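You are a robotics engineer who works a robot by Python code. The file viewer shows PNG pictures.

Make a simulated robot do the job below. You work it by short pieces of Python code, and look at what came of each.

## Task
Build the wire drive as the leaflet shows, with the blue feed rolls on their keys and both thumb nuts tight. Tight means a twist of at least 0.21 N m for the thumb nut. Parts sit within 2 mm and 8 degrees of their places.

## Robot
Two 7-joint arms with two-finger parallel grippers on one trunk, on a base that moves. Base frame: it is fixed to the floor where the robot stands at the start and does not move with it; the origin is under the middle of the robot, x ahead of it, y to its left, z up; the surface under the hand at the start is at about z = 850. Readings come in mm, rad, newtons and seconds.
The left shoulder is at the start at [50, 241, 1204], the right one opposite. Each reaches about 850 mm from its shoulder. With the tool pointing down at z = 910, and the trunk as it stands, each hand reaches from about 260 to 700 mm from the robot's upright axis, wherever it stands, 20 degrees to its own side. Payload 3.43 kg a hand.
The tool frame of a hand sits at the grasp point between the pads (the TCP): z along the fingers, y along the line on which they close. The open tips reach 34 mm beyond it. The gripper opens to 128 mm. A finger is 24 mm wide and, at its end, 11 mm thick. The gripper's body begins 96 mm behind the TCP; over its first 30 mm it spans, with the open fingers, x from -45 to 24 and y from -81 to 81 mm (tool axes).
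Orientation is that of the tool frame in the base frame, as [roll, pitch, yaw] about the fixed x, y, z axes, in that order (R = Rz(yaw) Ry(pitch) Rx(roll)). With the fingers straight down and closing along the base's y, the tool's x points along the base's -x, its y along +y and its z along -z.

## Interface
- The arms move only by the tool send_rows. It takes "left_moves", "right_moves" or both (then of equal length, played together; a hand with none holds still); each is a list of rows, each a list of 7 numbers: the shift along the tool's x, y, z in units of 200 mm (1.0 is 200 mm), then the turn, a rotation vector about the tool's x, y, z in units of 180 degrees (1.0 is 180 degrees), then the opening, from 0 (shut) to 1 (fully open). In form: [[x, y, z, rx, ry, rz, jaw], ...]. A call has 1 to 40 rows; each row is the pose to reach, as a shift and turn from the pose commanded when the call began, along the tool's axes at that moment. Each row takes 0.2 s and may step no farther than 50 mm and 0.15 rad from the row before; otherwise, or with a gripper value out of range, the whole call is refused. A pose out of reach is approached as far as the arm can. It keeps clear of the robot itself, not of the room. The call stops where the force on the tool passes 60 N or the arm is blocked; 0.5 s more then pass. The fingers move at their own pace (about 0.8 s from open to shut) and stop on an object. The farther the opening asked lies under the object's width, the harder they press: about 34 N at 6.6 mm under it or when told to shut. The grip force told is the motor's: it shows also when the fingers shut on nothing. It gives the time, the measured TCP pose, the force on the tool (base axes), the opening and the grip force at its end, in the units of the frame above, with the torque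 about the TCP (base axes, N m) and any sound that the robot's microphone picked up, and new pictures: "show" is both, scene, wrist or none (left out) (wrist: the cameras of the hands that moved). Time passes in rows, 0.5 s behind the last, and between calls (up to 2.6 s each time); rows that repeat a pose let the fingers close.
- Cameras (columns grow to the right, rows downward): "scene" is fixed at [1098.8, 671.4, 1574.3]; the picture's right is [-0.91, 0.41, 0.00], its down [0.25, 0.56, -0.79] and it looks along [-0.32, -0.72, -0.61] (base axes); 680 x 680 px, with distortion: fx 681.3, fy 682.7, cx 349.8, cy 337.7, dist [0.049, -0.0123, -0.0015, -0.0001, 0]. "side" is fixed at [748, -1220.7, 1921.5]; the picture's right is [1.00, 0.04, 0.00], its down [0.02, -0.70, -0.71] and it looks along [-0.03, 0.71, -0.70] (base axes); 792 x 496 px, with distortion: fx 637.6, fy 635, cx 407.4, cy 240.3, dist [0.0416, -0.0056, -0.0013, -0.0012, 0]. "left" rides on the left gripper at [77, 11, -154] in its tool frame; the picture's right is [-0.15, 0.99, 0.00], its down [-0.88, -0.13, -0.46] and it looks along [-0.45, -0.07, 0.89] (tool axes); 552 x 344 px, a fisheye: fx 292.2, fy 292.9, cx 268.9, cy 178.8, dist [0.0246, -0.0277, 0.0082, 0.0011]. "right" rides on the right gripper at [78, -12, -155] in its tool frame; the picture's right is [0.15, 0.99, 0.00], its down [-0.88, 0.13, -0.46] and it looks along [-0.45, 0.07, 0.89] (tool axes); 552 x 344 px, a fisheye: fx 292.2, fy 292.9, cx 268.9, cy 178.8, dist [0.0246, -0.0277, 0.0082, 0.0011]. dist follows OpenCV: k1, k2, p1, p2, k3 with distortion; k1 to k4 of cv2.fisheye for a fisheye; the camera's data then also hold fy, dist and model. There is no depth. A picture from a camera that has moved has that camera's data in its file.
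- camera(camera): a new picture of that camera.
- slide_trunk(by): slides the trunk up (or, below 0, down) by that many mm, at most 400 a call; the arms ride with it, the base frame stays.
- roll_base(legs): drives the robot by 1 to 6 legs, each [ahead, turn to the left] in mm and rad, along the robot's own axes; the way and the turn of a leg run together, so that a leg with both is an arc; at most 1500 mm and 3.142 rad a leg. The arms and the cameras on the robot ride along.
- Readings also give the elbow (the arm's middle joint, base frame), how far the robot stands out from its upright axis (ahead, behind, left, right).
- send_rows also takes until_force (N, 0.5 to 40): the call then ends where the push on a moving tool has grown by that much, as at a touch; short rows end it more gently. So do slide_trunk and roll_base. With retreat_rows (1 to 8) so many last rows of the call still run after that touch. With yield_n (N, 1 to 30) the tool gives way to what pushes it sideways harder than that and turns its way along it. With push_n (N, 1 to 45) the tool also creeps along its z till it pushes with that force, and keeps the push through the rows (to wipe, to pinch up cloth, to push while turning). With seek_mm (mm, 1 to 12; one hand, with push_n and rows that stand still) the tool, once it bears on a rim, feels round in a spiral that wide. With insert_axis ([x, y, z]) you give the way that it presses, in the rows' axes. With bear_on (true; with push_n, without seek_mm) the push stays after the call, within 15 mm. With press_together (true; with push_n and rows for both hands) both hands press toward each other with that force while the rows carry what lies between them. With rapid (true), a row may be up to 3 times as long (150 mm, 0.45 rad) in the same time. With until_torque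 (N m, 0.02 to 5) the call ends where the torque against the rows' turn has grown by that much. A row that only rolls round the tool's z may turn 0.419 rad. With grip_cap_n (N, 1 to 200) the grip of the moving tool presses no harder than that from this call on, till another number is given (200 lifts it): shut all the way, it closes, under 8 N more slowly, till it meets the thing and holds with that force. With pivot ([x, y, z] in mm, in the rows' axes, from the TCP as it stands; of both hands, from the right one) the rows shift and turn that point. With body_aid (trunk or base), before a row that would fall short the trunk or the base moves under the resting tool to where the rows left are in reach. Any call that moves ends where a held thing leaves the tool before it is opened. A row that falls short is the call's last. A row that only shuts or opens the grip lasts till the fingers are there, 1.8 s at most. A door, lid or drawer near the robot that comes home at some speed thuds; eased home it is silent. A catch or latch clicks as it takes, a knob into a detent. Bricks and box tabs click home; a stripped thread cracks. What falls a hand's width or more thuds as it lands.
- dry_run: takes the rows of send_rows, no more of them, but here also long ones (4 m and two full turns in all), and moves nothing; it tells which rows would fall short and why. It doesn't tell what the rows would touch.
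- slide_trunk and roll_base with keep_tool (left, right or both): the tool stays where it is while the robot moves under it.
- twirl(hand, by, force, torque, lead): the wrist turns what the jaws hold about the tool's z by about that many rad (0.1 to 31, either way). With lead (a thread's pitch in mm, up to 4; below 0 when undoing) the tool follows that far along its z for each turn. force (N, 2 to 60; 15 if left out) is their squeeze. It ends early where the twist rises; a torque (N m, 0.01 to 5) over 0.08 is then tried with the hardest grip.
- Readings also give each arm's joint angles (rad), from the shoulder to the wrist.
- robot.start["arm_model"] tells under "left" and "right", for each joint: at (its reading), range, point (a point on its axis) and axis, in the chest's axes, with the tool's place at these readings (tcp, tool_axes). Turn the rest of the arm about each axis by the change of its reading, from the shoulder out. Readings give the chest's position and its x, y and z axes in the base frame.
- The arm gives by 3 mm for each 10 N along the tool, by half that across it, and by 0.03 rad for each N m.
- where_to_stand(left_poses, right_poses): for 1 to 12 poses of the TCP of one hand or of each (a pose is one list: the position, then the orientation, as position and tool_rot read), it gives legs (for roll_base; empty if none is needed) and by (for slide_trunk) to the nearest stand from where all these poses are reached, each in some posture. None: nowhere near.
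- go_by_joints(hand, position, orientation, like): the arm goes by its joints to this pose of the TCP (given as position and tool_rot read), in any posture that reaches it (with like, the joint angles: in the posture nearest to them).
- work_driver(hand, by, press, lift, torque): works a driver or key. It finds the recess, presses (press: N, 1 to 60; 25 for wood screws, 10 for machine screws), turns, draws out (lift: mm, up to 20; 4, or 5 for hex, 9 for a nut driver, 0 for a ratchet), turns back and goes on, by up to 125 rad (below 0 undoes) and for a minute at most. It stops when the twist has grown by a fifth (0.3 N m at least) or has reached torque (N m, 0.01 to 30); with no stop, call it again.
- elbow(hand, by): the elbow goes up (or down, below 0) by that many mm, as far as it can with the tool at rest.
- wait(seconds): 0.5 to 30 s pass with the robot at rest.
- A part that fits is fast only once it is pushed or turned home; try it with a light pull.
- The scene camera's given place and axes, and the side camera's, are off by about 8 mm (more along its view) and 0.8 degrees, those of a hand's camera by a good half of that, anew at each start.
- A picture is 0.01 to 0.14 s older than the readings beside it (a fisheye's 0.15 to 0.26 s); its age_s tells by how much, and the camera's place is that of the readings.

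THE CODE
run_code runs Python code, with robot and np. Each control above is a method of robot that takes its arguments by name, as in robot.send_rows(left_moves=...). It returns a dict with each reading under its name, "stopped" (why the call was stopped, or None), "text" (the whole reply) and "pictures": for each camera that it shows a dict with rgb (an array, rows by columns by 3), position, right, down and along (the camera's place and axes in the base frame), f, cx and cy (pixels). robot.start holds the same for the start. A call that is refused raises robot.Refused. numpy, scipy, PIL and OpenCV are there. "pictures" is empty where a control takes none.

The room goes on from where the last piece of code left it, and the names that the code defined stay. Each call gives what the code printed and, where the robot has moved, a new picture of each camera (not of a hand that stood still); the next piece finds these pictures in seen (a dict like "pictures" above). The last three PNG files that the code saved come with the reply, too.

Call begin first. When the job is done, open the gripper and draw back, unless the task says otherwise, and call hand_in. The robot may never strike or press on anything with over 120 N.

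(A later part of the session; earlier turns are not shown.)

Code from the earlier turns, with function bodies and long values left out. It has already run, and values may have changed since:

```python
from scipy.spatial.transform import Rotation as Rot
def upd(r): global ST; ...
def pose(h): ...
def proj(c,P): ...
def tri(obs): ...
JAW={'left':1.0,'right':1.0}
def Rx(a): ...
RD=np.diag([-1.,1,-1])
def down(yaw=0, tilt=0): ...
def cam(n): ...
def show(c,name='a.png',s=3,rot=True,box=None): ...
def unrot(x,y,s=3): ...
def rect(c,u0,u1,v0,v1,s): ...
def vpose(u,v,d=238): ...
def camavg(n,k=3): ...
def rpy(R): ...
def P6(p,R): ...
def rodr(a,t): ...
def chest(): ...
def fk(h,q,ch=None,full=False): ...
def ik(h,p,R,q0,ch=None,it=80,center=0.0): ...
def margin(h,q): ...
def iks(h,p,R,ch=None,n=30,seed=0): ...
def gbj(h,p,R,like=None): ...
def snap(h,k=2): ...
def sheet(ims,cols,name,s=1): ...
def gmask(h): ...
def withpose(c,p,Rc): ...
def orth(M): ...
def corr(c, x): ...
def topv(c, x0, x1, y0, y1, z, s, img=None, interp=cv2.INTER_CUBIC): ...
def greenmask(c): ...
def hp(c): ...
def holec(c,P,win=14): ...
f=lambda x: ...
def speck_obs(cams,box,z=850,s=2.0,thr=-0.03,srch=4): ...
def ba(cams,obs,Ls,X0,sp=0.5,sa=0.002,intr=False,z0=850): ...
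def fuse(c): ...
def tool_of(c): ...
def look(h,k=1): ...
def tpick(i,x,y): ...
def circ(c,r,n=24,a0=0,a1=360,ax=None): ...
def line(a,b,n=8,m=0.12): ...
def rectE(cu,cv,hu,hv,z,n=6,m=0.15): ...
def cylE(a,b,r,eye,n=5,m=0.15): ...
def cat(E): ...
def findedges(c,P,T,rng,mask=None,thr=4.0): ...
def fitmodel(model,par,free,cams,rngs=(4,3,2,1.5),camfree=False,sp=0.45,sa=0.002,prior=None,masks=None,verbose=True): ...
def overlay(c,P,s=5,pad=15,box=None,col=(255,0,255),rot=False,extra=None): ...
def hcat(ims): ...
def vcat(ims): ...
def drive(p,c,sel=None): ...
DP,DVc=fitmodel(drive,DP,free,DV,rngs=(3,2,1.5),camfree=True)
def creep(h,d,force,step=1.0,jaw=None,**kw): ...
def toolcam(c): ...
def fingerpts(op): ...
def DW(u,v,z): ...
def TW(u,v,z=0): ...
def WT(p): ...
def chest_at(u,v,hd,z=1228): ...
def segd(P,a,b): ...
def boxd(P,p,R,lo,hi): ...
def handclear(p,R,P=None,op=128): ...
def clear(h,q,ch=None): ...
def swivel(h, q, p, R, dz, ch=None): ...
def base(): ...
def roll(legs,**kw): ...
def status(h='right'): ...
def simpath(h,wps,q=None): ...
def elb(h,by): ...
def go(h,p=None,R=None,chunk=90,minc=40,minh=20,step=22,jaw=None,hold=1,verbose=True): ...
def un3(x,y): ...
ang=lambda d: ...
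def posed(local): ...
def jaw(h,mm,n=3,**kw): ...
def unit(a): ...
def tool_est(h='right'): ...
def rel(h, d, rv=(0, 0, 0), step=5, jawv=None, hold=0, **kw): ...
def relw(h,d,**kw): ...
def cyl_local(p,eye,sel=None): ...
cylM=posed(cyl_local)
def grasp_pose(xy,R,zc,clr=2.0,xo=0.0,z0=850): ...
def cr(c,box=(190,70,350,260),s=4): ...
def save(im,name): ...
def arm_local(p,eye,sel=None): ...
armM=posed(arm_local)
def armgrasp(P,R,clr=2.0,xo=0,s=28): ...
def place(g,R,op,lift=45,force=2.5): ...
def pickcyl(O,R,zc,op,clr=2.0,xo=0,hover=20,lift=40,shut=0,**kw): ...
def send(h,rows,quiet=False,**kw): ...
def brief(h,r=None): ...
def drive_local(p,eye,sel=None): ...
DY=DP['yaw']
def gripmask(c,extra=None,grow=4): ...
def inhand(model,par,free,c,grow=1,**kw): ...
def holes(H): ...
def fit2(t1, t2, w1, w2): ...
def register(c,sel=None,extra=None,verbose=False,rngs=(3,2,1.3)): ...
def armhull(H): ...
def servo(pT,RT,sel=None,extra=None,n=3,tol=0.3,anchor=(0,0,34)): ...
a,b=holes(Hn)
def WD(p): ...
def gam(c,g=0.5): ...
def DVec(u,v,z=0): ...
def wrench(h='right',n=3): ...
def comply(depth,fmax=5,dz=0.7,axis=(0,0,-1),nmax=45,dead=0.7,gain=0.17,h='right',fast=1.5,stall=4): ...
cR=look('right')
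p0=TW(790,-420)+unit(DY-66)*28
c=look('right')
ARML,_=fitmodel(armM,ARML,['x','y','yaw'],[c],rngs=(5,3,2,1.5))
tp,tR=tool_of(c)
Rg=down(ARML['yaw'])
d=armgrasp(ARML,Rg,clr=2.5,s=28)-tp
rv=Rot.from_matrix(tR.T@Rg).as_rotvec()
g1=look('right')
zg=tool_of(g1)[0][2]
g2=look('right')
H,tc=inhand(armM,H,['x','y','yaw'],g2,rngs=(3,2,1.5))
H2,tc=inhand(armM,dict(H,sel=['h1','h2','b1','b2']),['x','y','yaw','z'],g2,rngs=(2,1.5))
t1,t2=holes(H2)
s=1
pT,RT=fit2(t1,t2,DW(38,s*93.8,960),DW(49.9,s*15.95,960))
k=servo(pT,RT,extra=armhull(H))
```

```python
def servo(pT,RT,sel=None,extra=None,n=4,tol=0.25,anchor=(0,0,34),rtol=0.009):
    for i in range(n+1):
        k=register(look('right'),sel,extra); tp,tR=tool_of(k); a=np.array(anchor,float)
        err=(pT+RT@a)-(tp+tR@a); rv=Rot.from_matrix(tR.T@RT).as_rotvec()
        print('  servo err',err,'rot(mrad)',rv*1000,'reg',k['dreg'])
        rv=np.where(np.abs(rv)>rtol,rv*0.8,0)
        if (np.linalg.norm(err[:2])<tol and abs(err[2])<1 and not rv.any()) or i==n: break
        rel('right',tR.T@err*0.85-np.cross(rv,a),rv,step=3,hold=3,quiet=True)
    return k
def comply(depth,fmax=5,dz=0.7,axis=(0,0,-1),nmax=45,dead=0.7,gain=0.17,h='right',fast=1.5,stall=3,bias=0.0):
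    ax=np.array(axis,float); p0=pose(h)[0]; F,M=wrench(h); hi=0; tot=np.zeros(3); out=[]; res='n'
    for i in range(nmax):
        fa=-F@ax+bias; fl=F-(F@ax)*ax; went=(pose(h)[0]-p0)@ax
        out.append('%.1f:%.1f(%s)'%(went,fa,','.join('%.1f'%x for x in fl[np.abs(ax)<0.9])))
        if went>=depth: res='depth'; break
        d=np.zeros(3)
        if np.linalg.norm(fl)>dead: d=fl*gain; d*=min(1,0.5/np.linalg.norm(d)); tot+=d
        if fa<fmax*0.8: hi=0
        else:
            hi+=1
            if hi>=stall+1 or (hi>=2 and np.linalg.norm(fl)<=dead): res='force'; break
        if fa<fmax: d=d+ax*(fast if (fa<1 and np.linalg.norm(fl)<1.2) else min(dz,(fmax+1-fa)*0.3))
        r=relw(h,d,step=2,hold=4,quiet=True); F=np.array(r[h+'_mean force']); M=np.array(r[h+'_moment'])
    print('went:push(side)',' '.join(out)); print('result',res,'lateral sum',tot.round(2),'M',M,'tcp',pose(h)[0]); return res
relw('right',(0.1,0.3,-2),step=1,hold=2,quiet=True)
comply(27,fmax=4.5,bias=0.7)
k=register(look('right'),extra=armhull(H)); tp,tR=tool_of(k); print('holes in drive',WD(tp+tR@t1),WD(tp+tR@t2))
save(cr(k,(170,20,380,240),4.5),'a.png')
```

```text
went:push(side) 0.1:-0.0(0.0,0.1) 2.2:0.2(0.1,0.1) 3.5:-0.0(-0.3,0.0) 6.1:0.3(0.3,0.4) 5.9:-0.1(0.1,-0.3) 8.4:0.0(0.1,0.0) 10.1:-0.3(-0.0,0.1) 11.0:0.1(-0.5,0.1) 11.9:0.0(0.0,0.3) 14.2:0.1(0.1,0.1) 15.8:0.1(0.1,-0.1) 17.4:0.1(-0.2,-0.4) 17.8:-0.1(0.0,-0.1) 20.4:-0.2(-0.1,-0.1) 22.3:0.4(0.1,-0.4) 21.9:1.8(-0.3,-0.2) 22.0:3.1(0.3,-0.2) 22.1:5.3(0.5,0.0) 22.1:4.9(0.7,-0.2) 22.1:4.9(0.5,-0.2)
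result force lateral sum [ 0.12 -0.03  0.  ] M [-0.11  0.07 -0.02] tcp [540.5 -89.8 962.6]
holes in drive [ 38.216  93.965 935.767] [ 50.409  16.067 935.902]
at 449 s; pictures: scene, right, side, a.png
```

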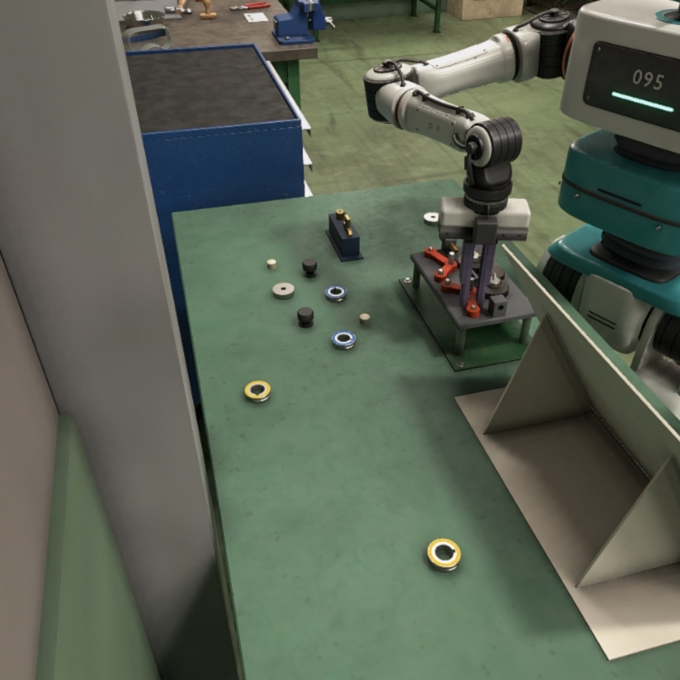

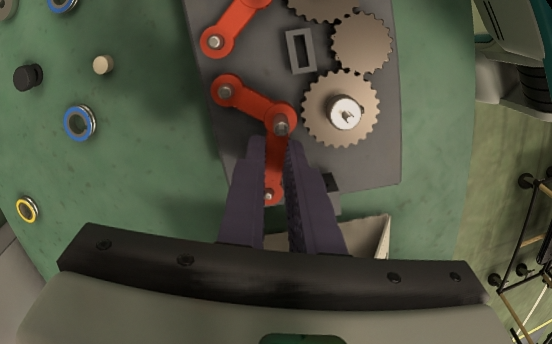

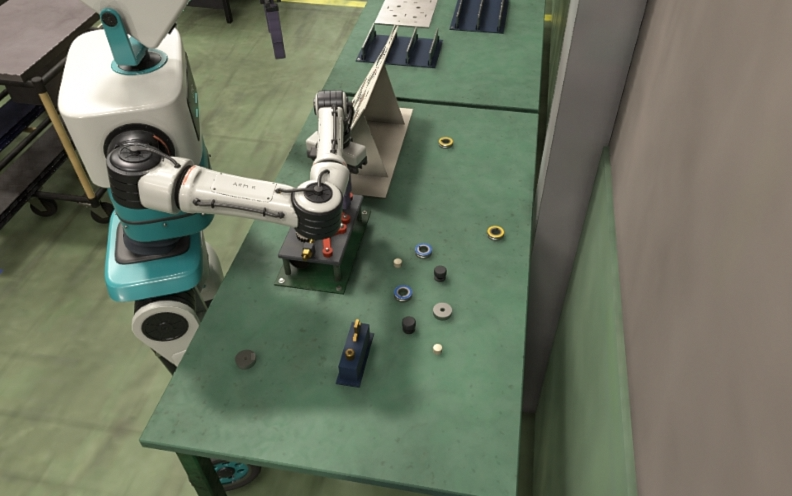

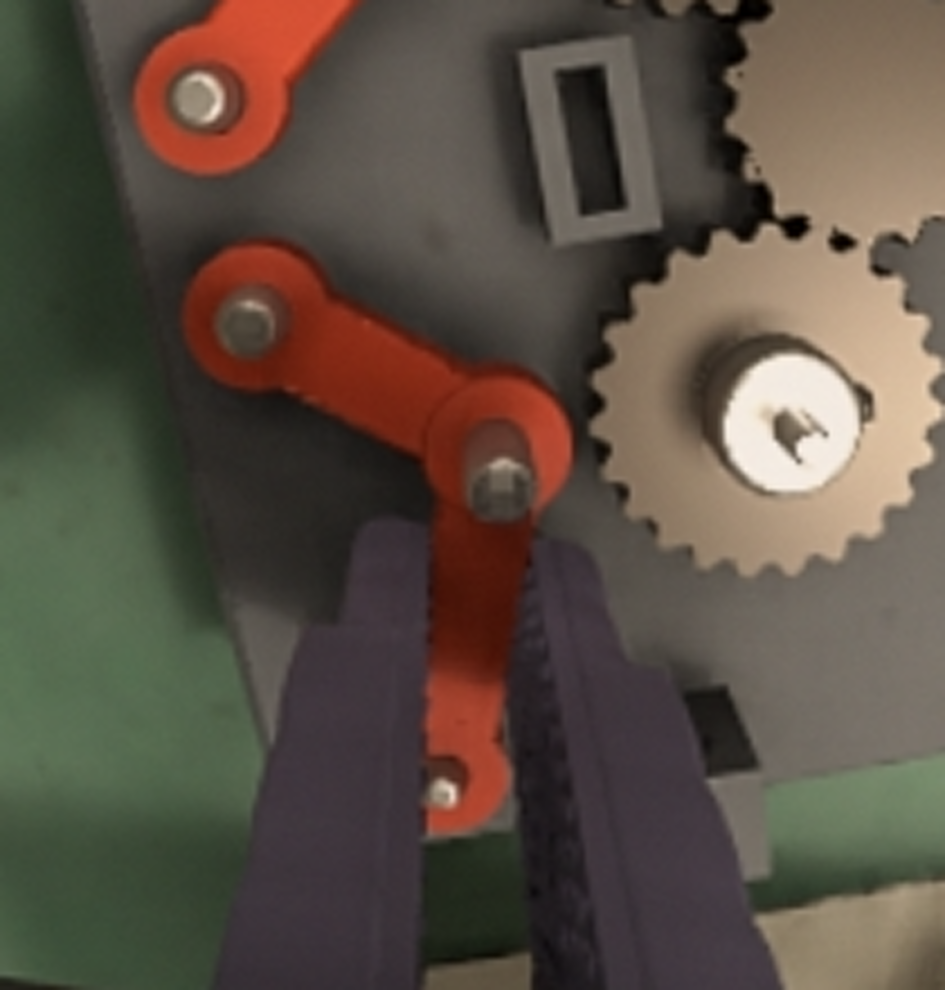

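```python
relw('right',(0,0,1.0),step=1,hold=2,quiet=True)
jaw('right',20,4,quiet=True)
r=relw('right',(0,0,45),step=4,until_force=5)
AV=[]
go('right',DW(60,0,1010),down(DY+30),jaw=1.0,hold=3,verbose=False); AV.append(look('right'))
go('right',TW(640,-250,1010),down(DY+30),verbose=False)
HV=[]
for u,v,z,yw,tl in[(690,-385,985,0,0),(720,-385,985,0,-10),(650,-385,990,0,30),(660,-370,985,90,0),(660,-400,985,90,25),(670,-385,985,160,10),(660,-370,985,-70,20)]:
    go('right',TW(u,v,z),down(DY+yw,tl),hold=3,verbose=False); HV.append(look('right'))
status()
def zoomat(c,P,w=60,h=45,s=5):
    u=proj(c,P)[0]; x=int(np.clip(u[0]-w,0,552-2*w)); y=int(np.clip(u[1]-h,0,344-2*h)); return cr(c,(x,y,x+2*w,y+2*h),s),(x,y)
Z=[zoomat(c,TW(660,-385,915),60,55,4) for c in HV]; print([z[1] for z in Z])
sheet([z[0] for z in Z],4,'a.png')
```

```text
right p [ 540.7  -88.5 1006. ] z [ 0.     0.007 -1.   ] yaw 63.3 F [0.4, 0.3, 0.1] M [-0.02, -0.02, -0.02] open 20.2 gf 0.0 
Traceback (most recent call last):
  File "code61", line 10, in <module>
    go('right',TW(u,v,z),down(DY+yw,tl),hold=3,verbose=False); HV.append(look('right'))
    ~~^^^^^^^^^^^^^^^^^^^^^^^^^^^^^^^^^^^^^^^^^^^^^^^^^^^^^^^
  File "code29", line 17, in go
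    if w[2]<minh or err>3: raise RuntimeError('plan bad: clear %s margin %.2f err %.1f'%(w,mm,err))
                           ^^^^^^^^^^^^^^^^^^^^^^^^^^^^^^^^^^^^^^^^^^^^^^^^^^^^^^^^^^^^^^^^^^^^^^^^
RuntimeError: plan bad: clear [490. 293. 256.] margin 0.00 err 91.0
at 472 s; pictures: scene, right, side
```

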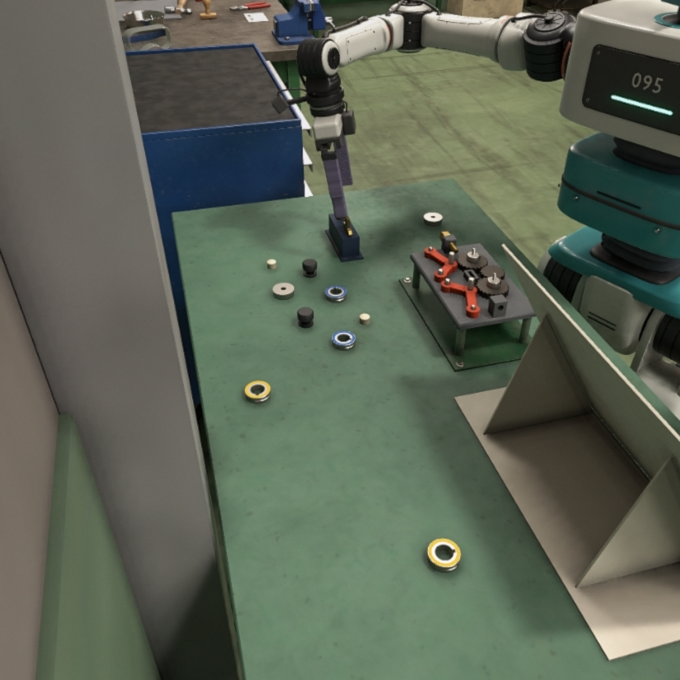

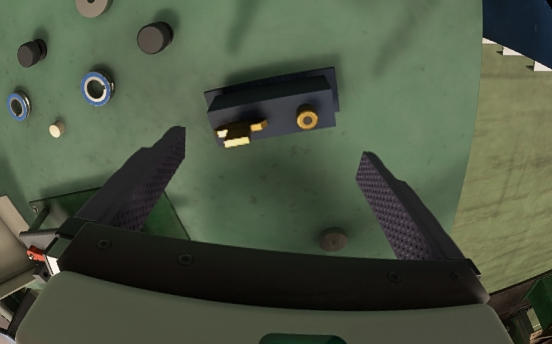

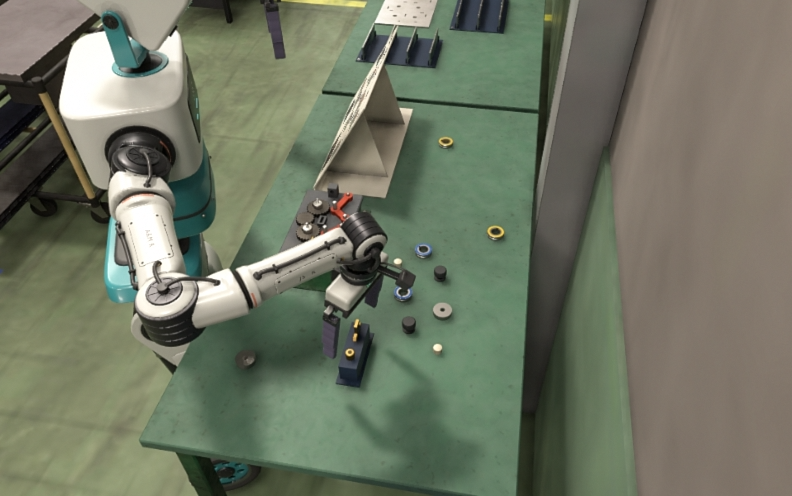

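```python
go('right',TW(670,-385,1000),down(DY+70,0),verbose=False)
def zoomat(c,P,w=60,h=45,s=5):
    u=proj(c,P)[0]; x=int(np.clip(u[0]-w,0,552-2*w)); y=int(np.clip(u[1]-h,0,344-2*h)); return cr(c,(x,y,x+2*w,y+2*h),s),(x,y)
Z=[zoomat(gam(c,0.8),TW(660,-375,912),65,55,5) for c in HV]; print([z[1] for z in Z])
sheet([z[0] for z in Z],3,'a.png')
save(cr(AV[0],(100,0,440,220),4),'b.png')
```

```text
[(227, 50), (227, 25), (225, 47), (206, 74), (210, 70), (201, 79)]
at 475 s; pictures: scene, right, side, a.png, b.png
```

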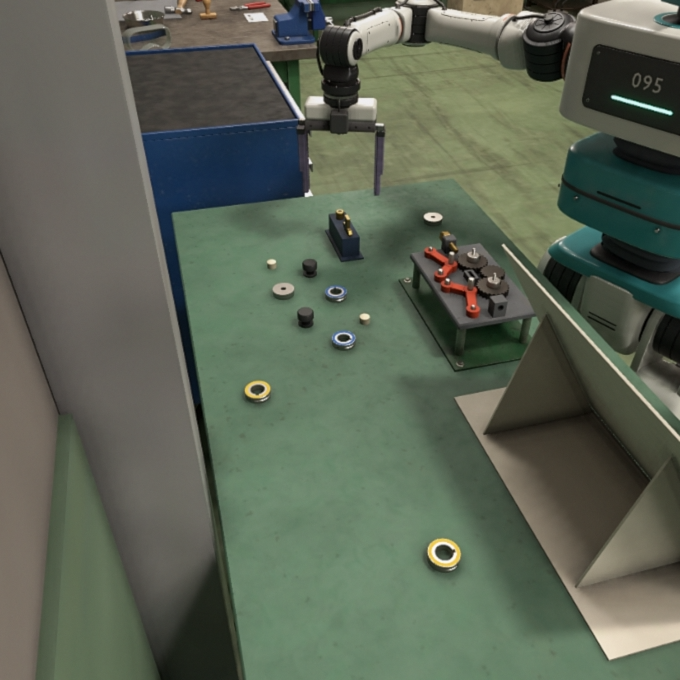

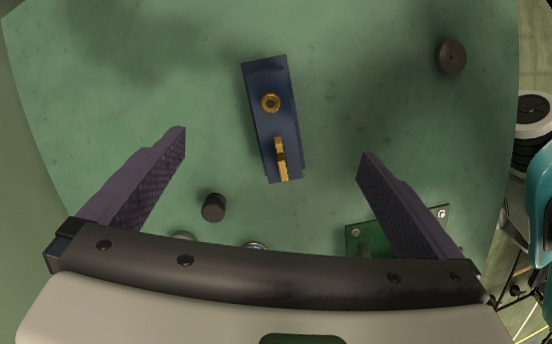

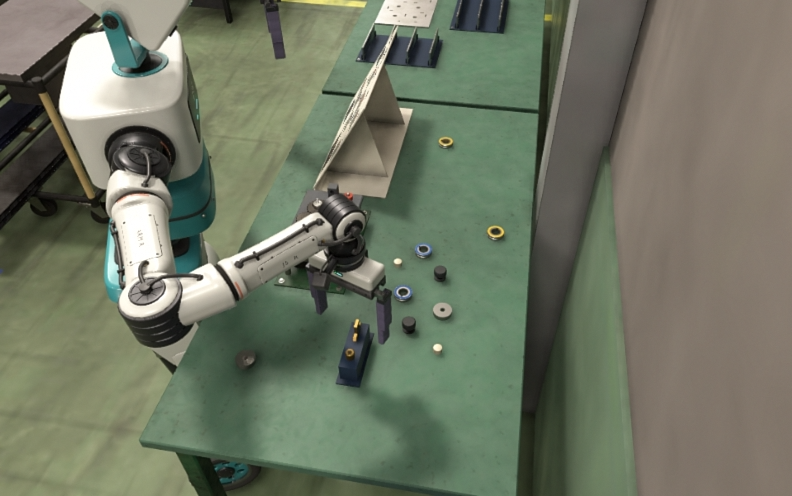

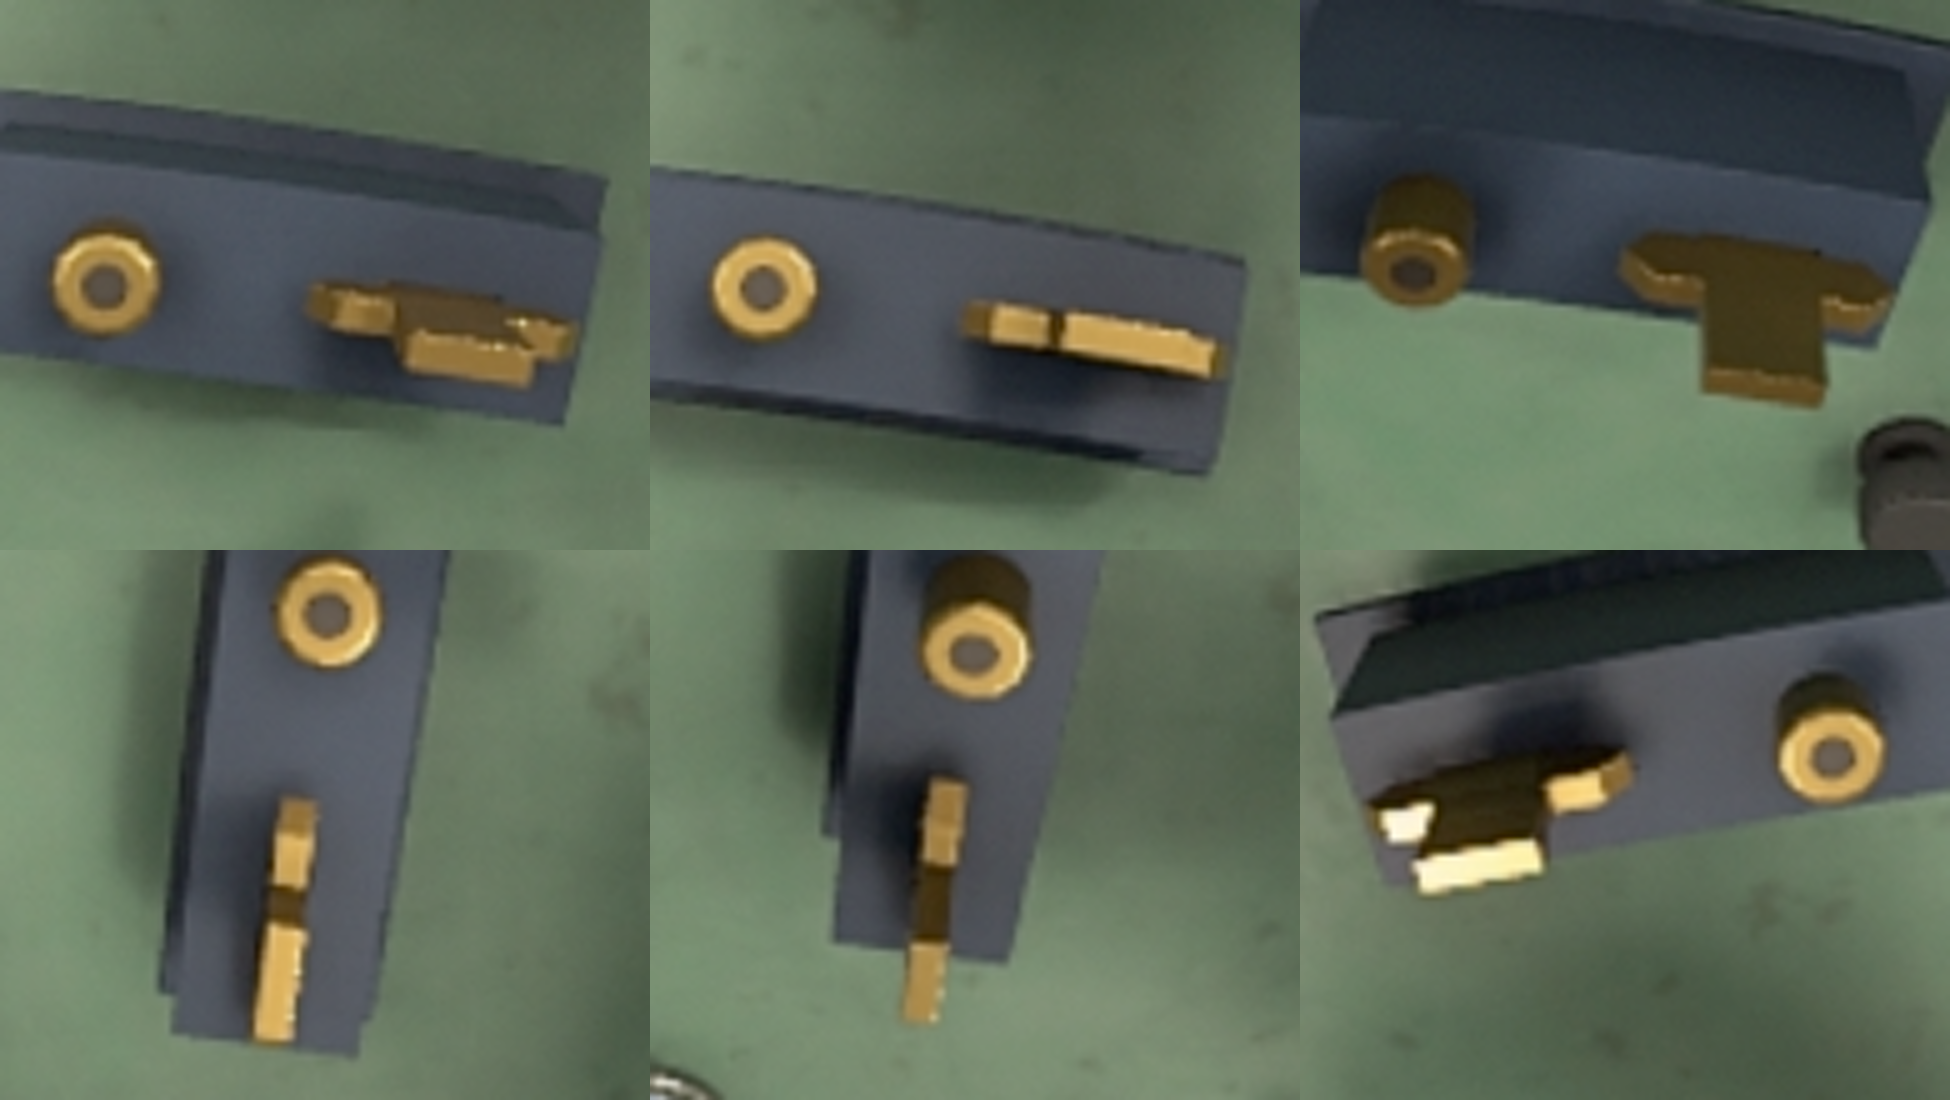

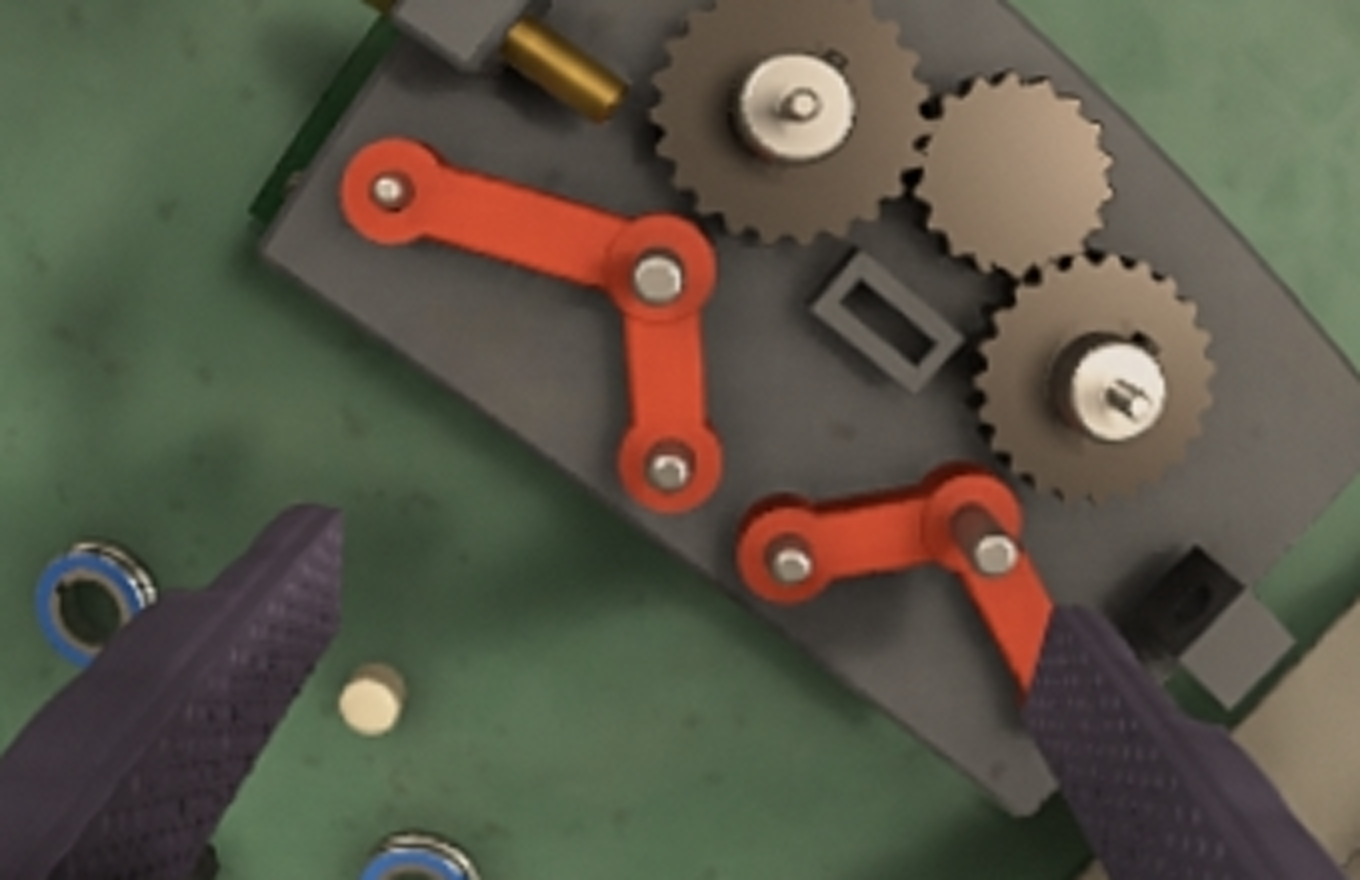

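```python
def zp(i,x,y): ox,oy=Z[i][1]; return (HV[i],(ox+(x-650*(i%3)+.5)/5-.5,oy+(y-550*(i//3)+.5)/5-.5))
Pt,e=tri([zp(0,468,359),zp(2,1764,386),zp(4,926,981),zp(5,1481,865),zp(3,280,984)]); print('tab',WT(Pt),e)
Ph,e=tri([zp(0,106,285),zp(1,764,288),zp(2,1414,270),zp(3,328,615),zp(4,975,654),zp(5,1832,757)]); print('head',WT(Ph),e)
print('wing corner',WT(tri([zp(2,1642,275),zp(0,330,310),zp(4,945,820),zp(5,1603,785),zp(1,992,323)])[0]))
Pc,e=tri([zp(0,565,424),zp(1,1208,475),zp(2,1874,348),zp(3,172,1032),zp(4,833,940),zp(5,1333,715)]); print('holder corner',WT(Pc),e)
def guide_local(p,eye,sel=None):
    E={'top':rectE(0,0,p['ht'],p['hw'],0,4,0.2)}
    E['wing']=[]; E['vert']=[]
    for s in(1,-1):
        for q in(1,-1):
            E['wing']+=[line((q*p['ht'],s*(p['hw']+3),-p['dw']),(q*p['ht'],s*p['ww'],-p['dw']),3)]
        q=np.sign(eye[0]) if abs(eye[0])>15 else 0
        if q: E['vert']+=[line((q*p['ht'],s*p['hw'],-2),(q*p['ht'],s*p['hw'],-p['dw']+4),3)]
        else: E['vert']+=[line((0,0,-9000),(1,0,-9000),3)]
    return cat([e for k in E if sel is None or k in sel for e in E[k]])
guideM=posed(guide_local)
GD=dict(x=Pt[0],y=Pt[1],z=Pt[2],yaw=DY,ht=3,hw=10,dw=18,ww=19)
GD,cs=fitmodel(guideM,GD,['x','y','z','yaw','ht','hw','dw'],HV,camfree=True,rngs=(3,2,1.5))
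HD=dict(x=Ph[0],y=Ph[1],z=Ph[2],yaw=0,r=8.5,h=14,ri=3.5)
HD,cs2=fitmodel(cylM,HD,['x','y','z','r','h','ri'],HV,camfree=True,rngs=(3,2,1.5))
print(WT([GD['x'],GD['y'],GD['z']]),WT([HD['x'],HD['y'],HD['z']]))
save(vcat([hcat([overlay(c,guideM(GD,c,['top','wing'])[0],6,pad=10) for c in cs]),hcat([overlay(gam(c,.7),cylM(HD,c)[0],7,pad=8) for c in cs2])]),'a.png')
```

```text
tab [ 665.669 -352.602  926.688] [0.9, 0.3, 0.4, 0.8, 1.0]
head [ 665.844 -410.029  910.542] [0.4, 1.0, 0.4, 1.1, 0.7, 0.5]
wing corner [ 666.153 -371.956  905.522]
holder corner [ 684.288 -325.855  894.112] [0.8, 3.6, 0.8, 1.3, 1.0, 0.9]
x=609.56(0.30) y=-442.80(0.35) z=926.74(0.64) yaw=-7.51(0.25) ht=3.07(0.05) hw=9.98(0.07) dw=20.05(0.29) | n 180 med|r| 0.17
x=601.37(0.28) y=-499.92(0.28) z=911.02(0.66) r=7.96(0.05) h=17.18(0.33) ri=3.82(0.05) | n 328 med|r| 0.25
[ 665.896 -352.445  926.738] [ 665.837 -410.147  911.015]
at 475 s; pictures: a.png
```

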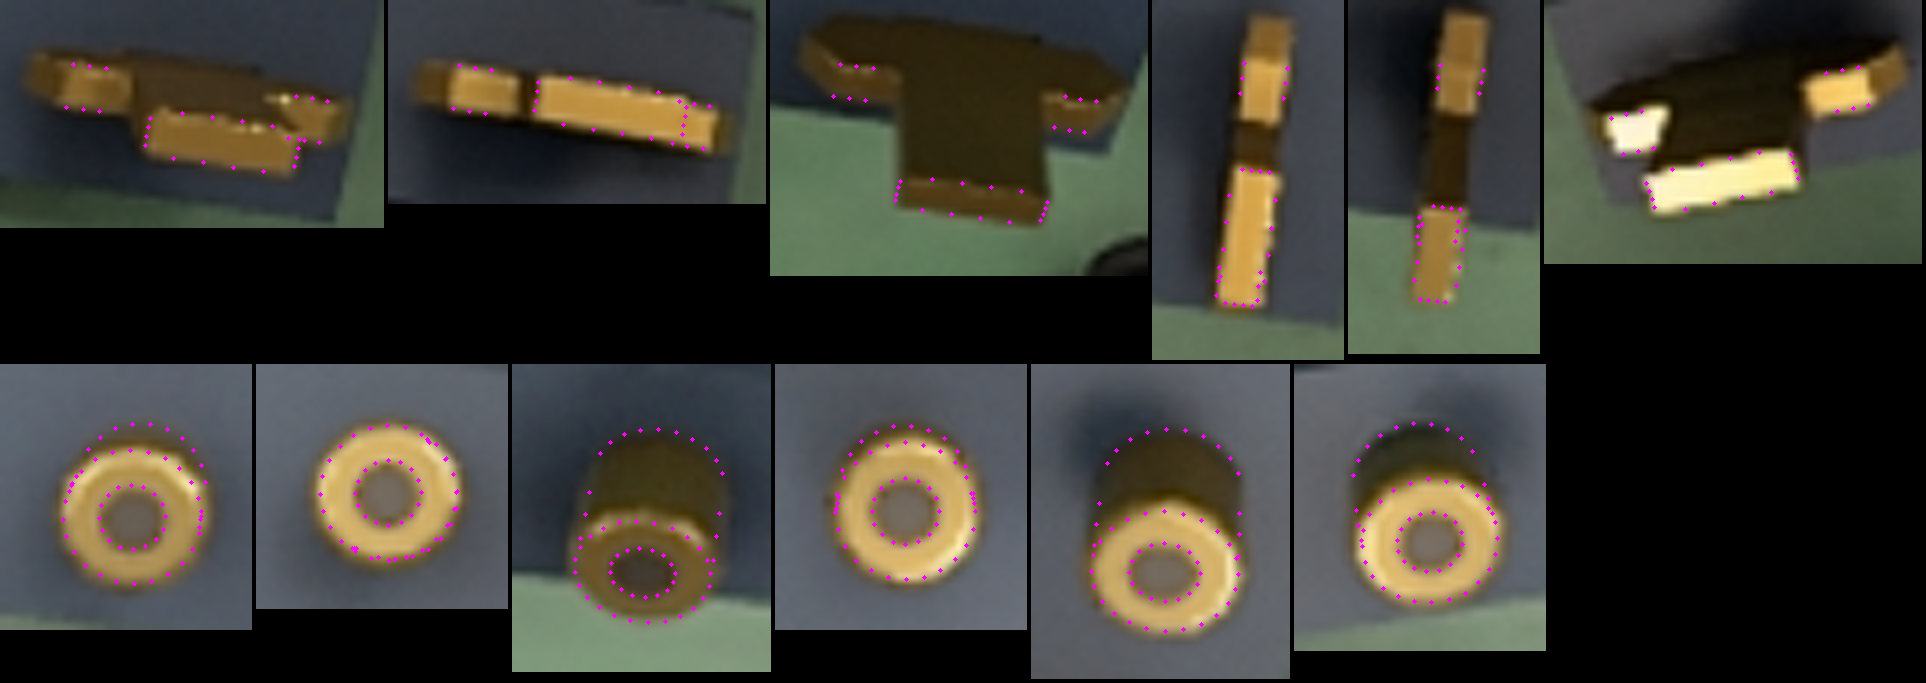

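```python
Rg=down(GD['yaw']+90); g=np.array([GD['x'],GD['y'],937.])
go('right',g+[0,0,45],Rg,jaw=30/128,hold=2,verbose=False)
go('right',g+[0,0,28],Rg,hold=3,verbose=False)
def alignto(model,O,fn,free=('x','y'),n=2,tol=0.3,sel=None):
    for i in range(n+1):
        c=look('right'); c['mask']=gripmask(c,grow=1); P,_=fitmodel(model,dict(O,sel=sel),list(free),[c],rngs=(3,2,1.5),verbose=False); tp,tR=tool_of(c)
        d=fn(P)-(tp+tR@np.array([0,0,30.])); d[2]=0; print('  off',d)
        if np.linalg.norm(d)<tol or i==n: break
        relw('right',d*0.9,step=2,hold=3,quiet=True)
    return P,c
P,c=alignto(guideM,GD,lambda P:np.array([P['x'],P['y'],0]),sel=['top','wing'])
r=relw('right',(0,0,937-tool_of(c)[0][2]),step=3,until_force=4)
upd(robot.wait(seconds=0.5))
P,c=alignto(guideM,GD,lambda P:np.array([P['x'],P['y'],0]),sel=['top','wing'])
tp,tR=tool_of(c); GH=tR.T@(np.array([P['x'],P['y'],P['z']])-tp); print('tab top in tool',GH)
jaw('right',0,6); g1=look('right')
r=relw('right',(0,0,25),step=1.5,until_force=8); upd(robot.wait(seconds=0.5)); g2=look('right')
save(hcat([overlay(c,guideM(P,c,['top','wing'])[0],6,box=(230,90,330,230)),cr(g1,(230,90,330,230),6),cr(g2,(230,90,330,230),6)]),'a.png')
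```

```text
off [-1.447  0.072  0.   ]
  off [ 0.314 -0.089  0.   ]
  off [ 0.534 -0.313  0.   ]
right p [ 610.1 -443.5  937.3] z [ 0.     0.005 -1.   ] yaw 82.5 F [0.8, 0.0, 0.3] M [-0.01, -0.01, 0.0] open 29.4 gf 0.0 
  off [-0.315  0.352  0.   ]
  off [ 0.619 -0.082  0.   ]
  off [-0.308  0.902  0.   ]
tab top in tool [-0.951  0.397 11.538]
right p [ 610.1 -443.1  939.1] z [ 0.002  0.005 -1.   ] yaw 82.5 F [0.06, -0.05, 0.02] M [-0.01, -0.01, -0.03] open 5.3 gf 34.3 
right p [ 611.2 -444.3  962.4] z [ 0.002  0.005 -1.   ] yaw 82.5 F [0.2, -0.5, -1.5] M [-0.01, -0.01, -0.05] open 5.3 gf 34.0
at 491 s; pictures: scene, right, side, a.png
```

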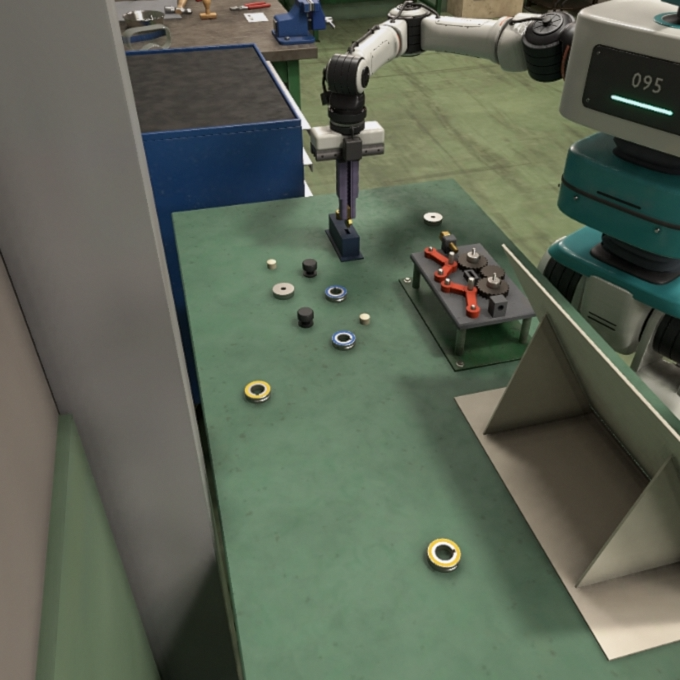

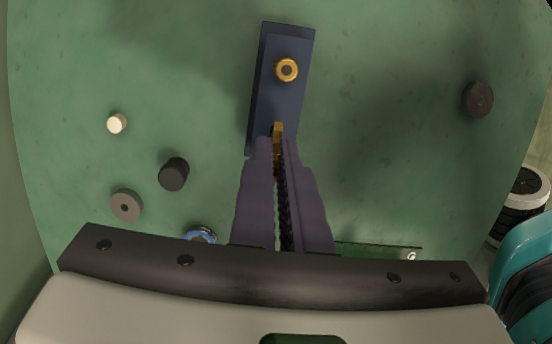

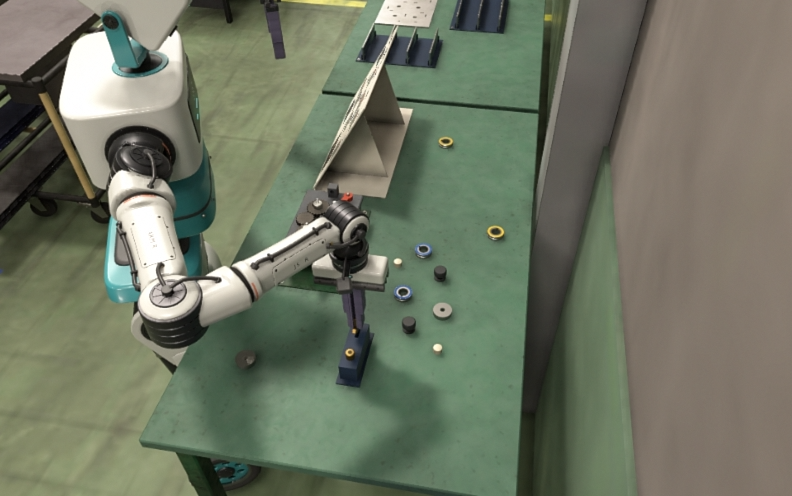

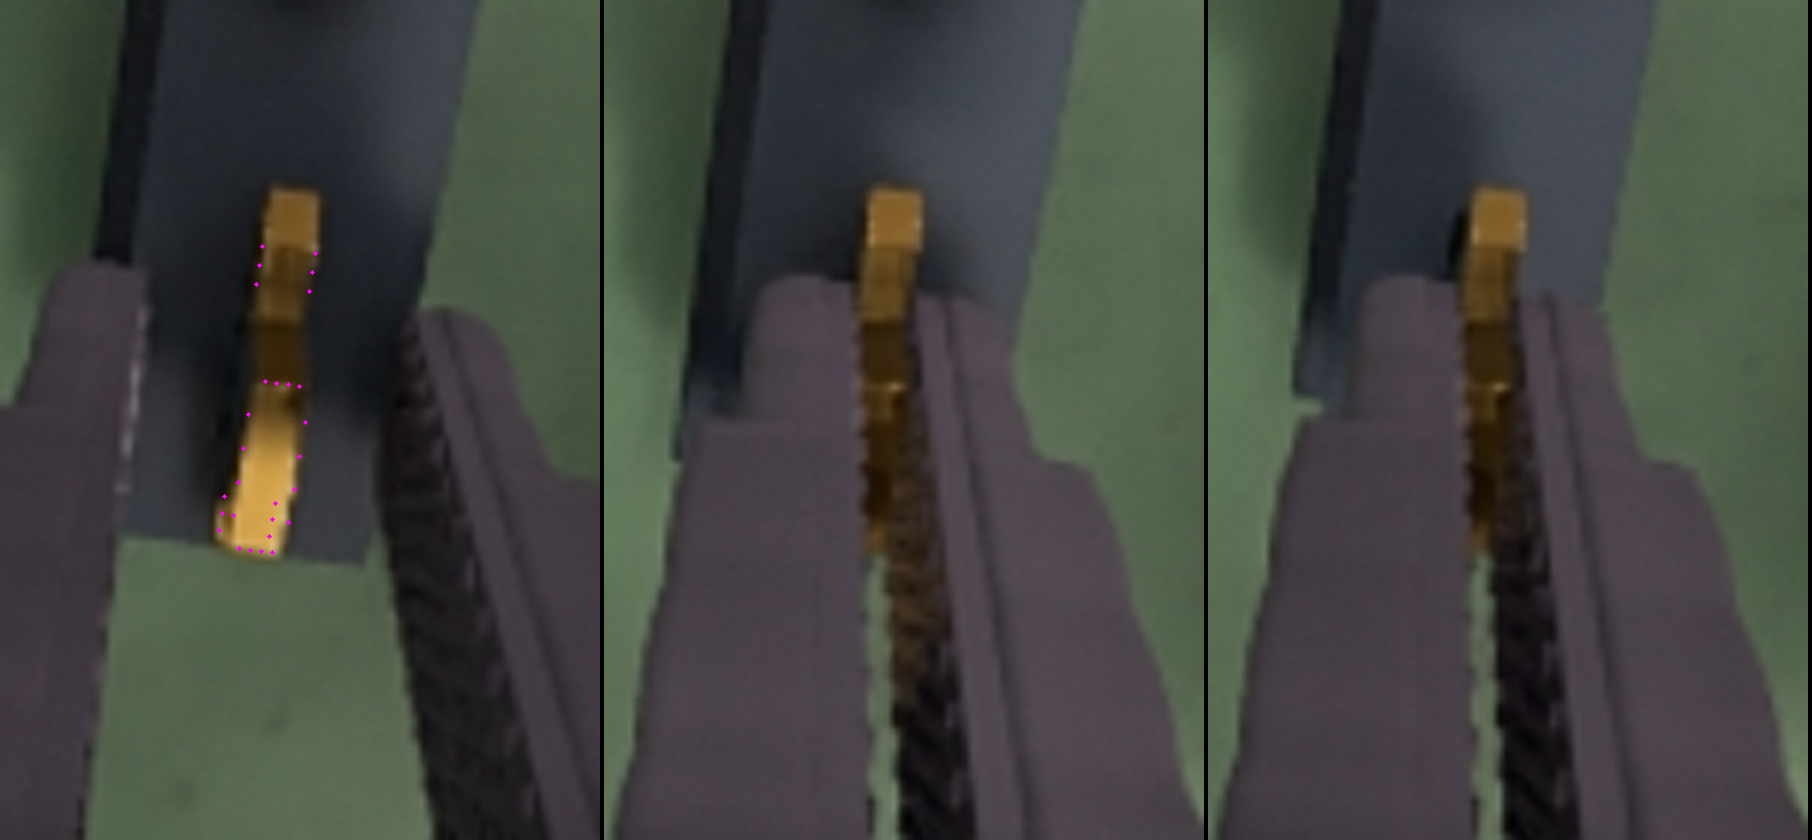

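```python
tg=np.array([-0.95,0.05,54.5])
RT=down(DY+90); pT=DW(0,0,941)-RT@tg
gh=[np.array([(x,y,z) for x in(-26,25) for y in(-3.5,3.5) for z in(11,44)]),np.array([(x,y,z) for x in(-11,10) for y in(-3.5,3.5) for z in(44,56)])]
go('right',pose('right')[0]*[1,1,0]+[0,0,1035],None,verbose=False)
go('right',pT+[0,0,35],RT,verbose=False)
go('right',pT,RT,hold=3,step=8)
SEL=['plate','blk','hubL','hubR','slot']
k=servo(pT,RT,sel=SEL,extra=gh,anchor=tg)
save(overlay(k,drive(DP,k,['slot','hubL','hubR','plate'])[0],5,box=(130,0,440,250)),'a.png')
```

```text
right p [ 504.1 -154.7  996.2] z [ 0.003 -0.006 -1.   ] yaw 81.6 F [0.38, -0.14, -0.49] M [-0.01, -0.01, 0.02] open 5.3 gf 34.2 
  q [ 1.41   0.616 -1.368  2.114  1.515 -1.738  0.353] m 0.27 elbow [ 600. -366. 1184.] clear [433. 194. 156.] tcp(T) [520.9 -82.1 996.2] chest z 1222.4
  servo err [ 0.214  0.885 -0.342] rot(mrad) [-1.893 -5.54  -3.965] reg [-0.443  0.186  0.05 ]
  servo err [ 0.799 -0.726 -0.078] rot(mrad) [-3.253 -4.251 -3.99 ] reg [0.358 0.278 0.146]
  servo err [-0.752  0.074  0.09 ] rot(mrad) [-3.518 -6.006 -4.195] reg [-0.347 -0.114 -0.106]
  servo err [ 0.328 -0.276  0.355] rot(mrad) [-6.269 -4.062 -4.411] reg [1.32  0.666 0.104]
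  servo err [-0.666  0.057 -0.587] rot(mrad) [-4.509 -4.69  -3.13 ] reg [ 0.463  0.423 -0.188]
at 500 s; pictures: scene, right, side, a.png
```

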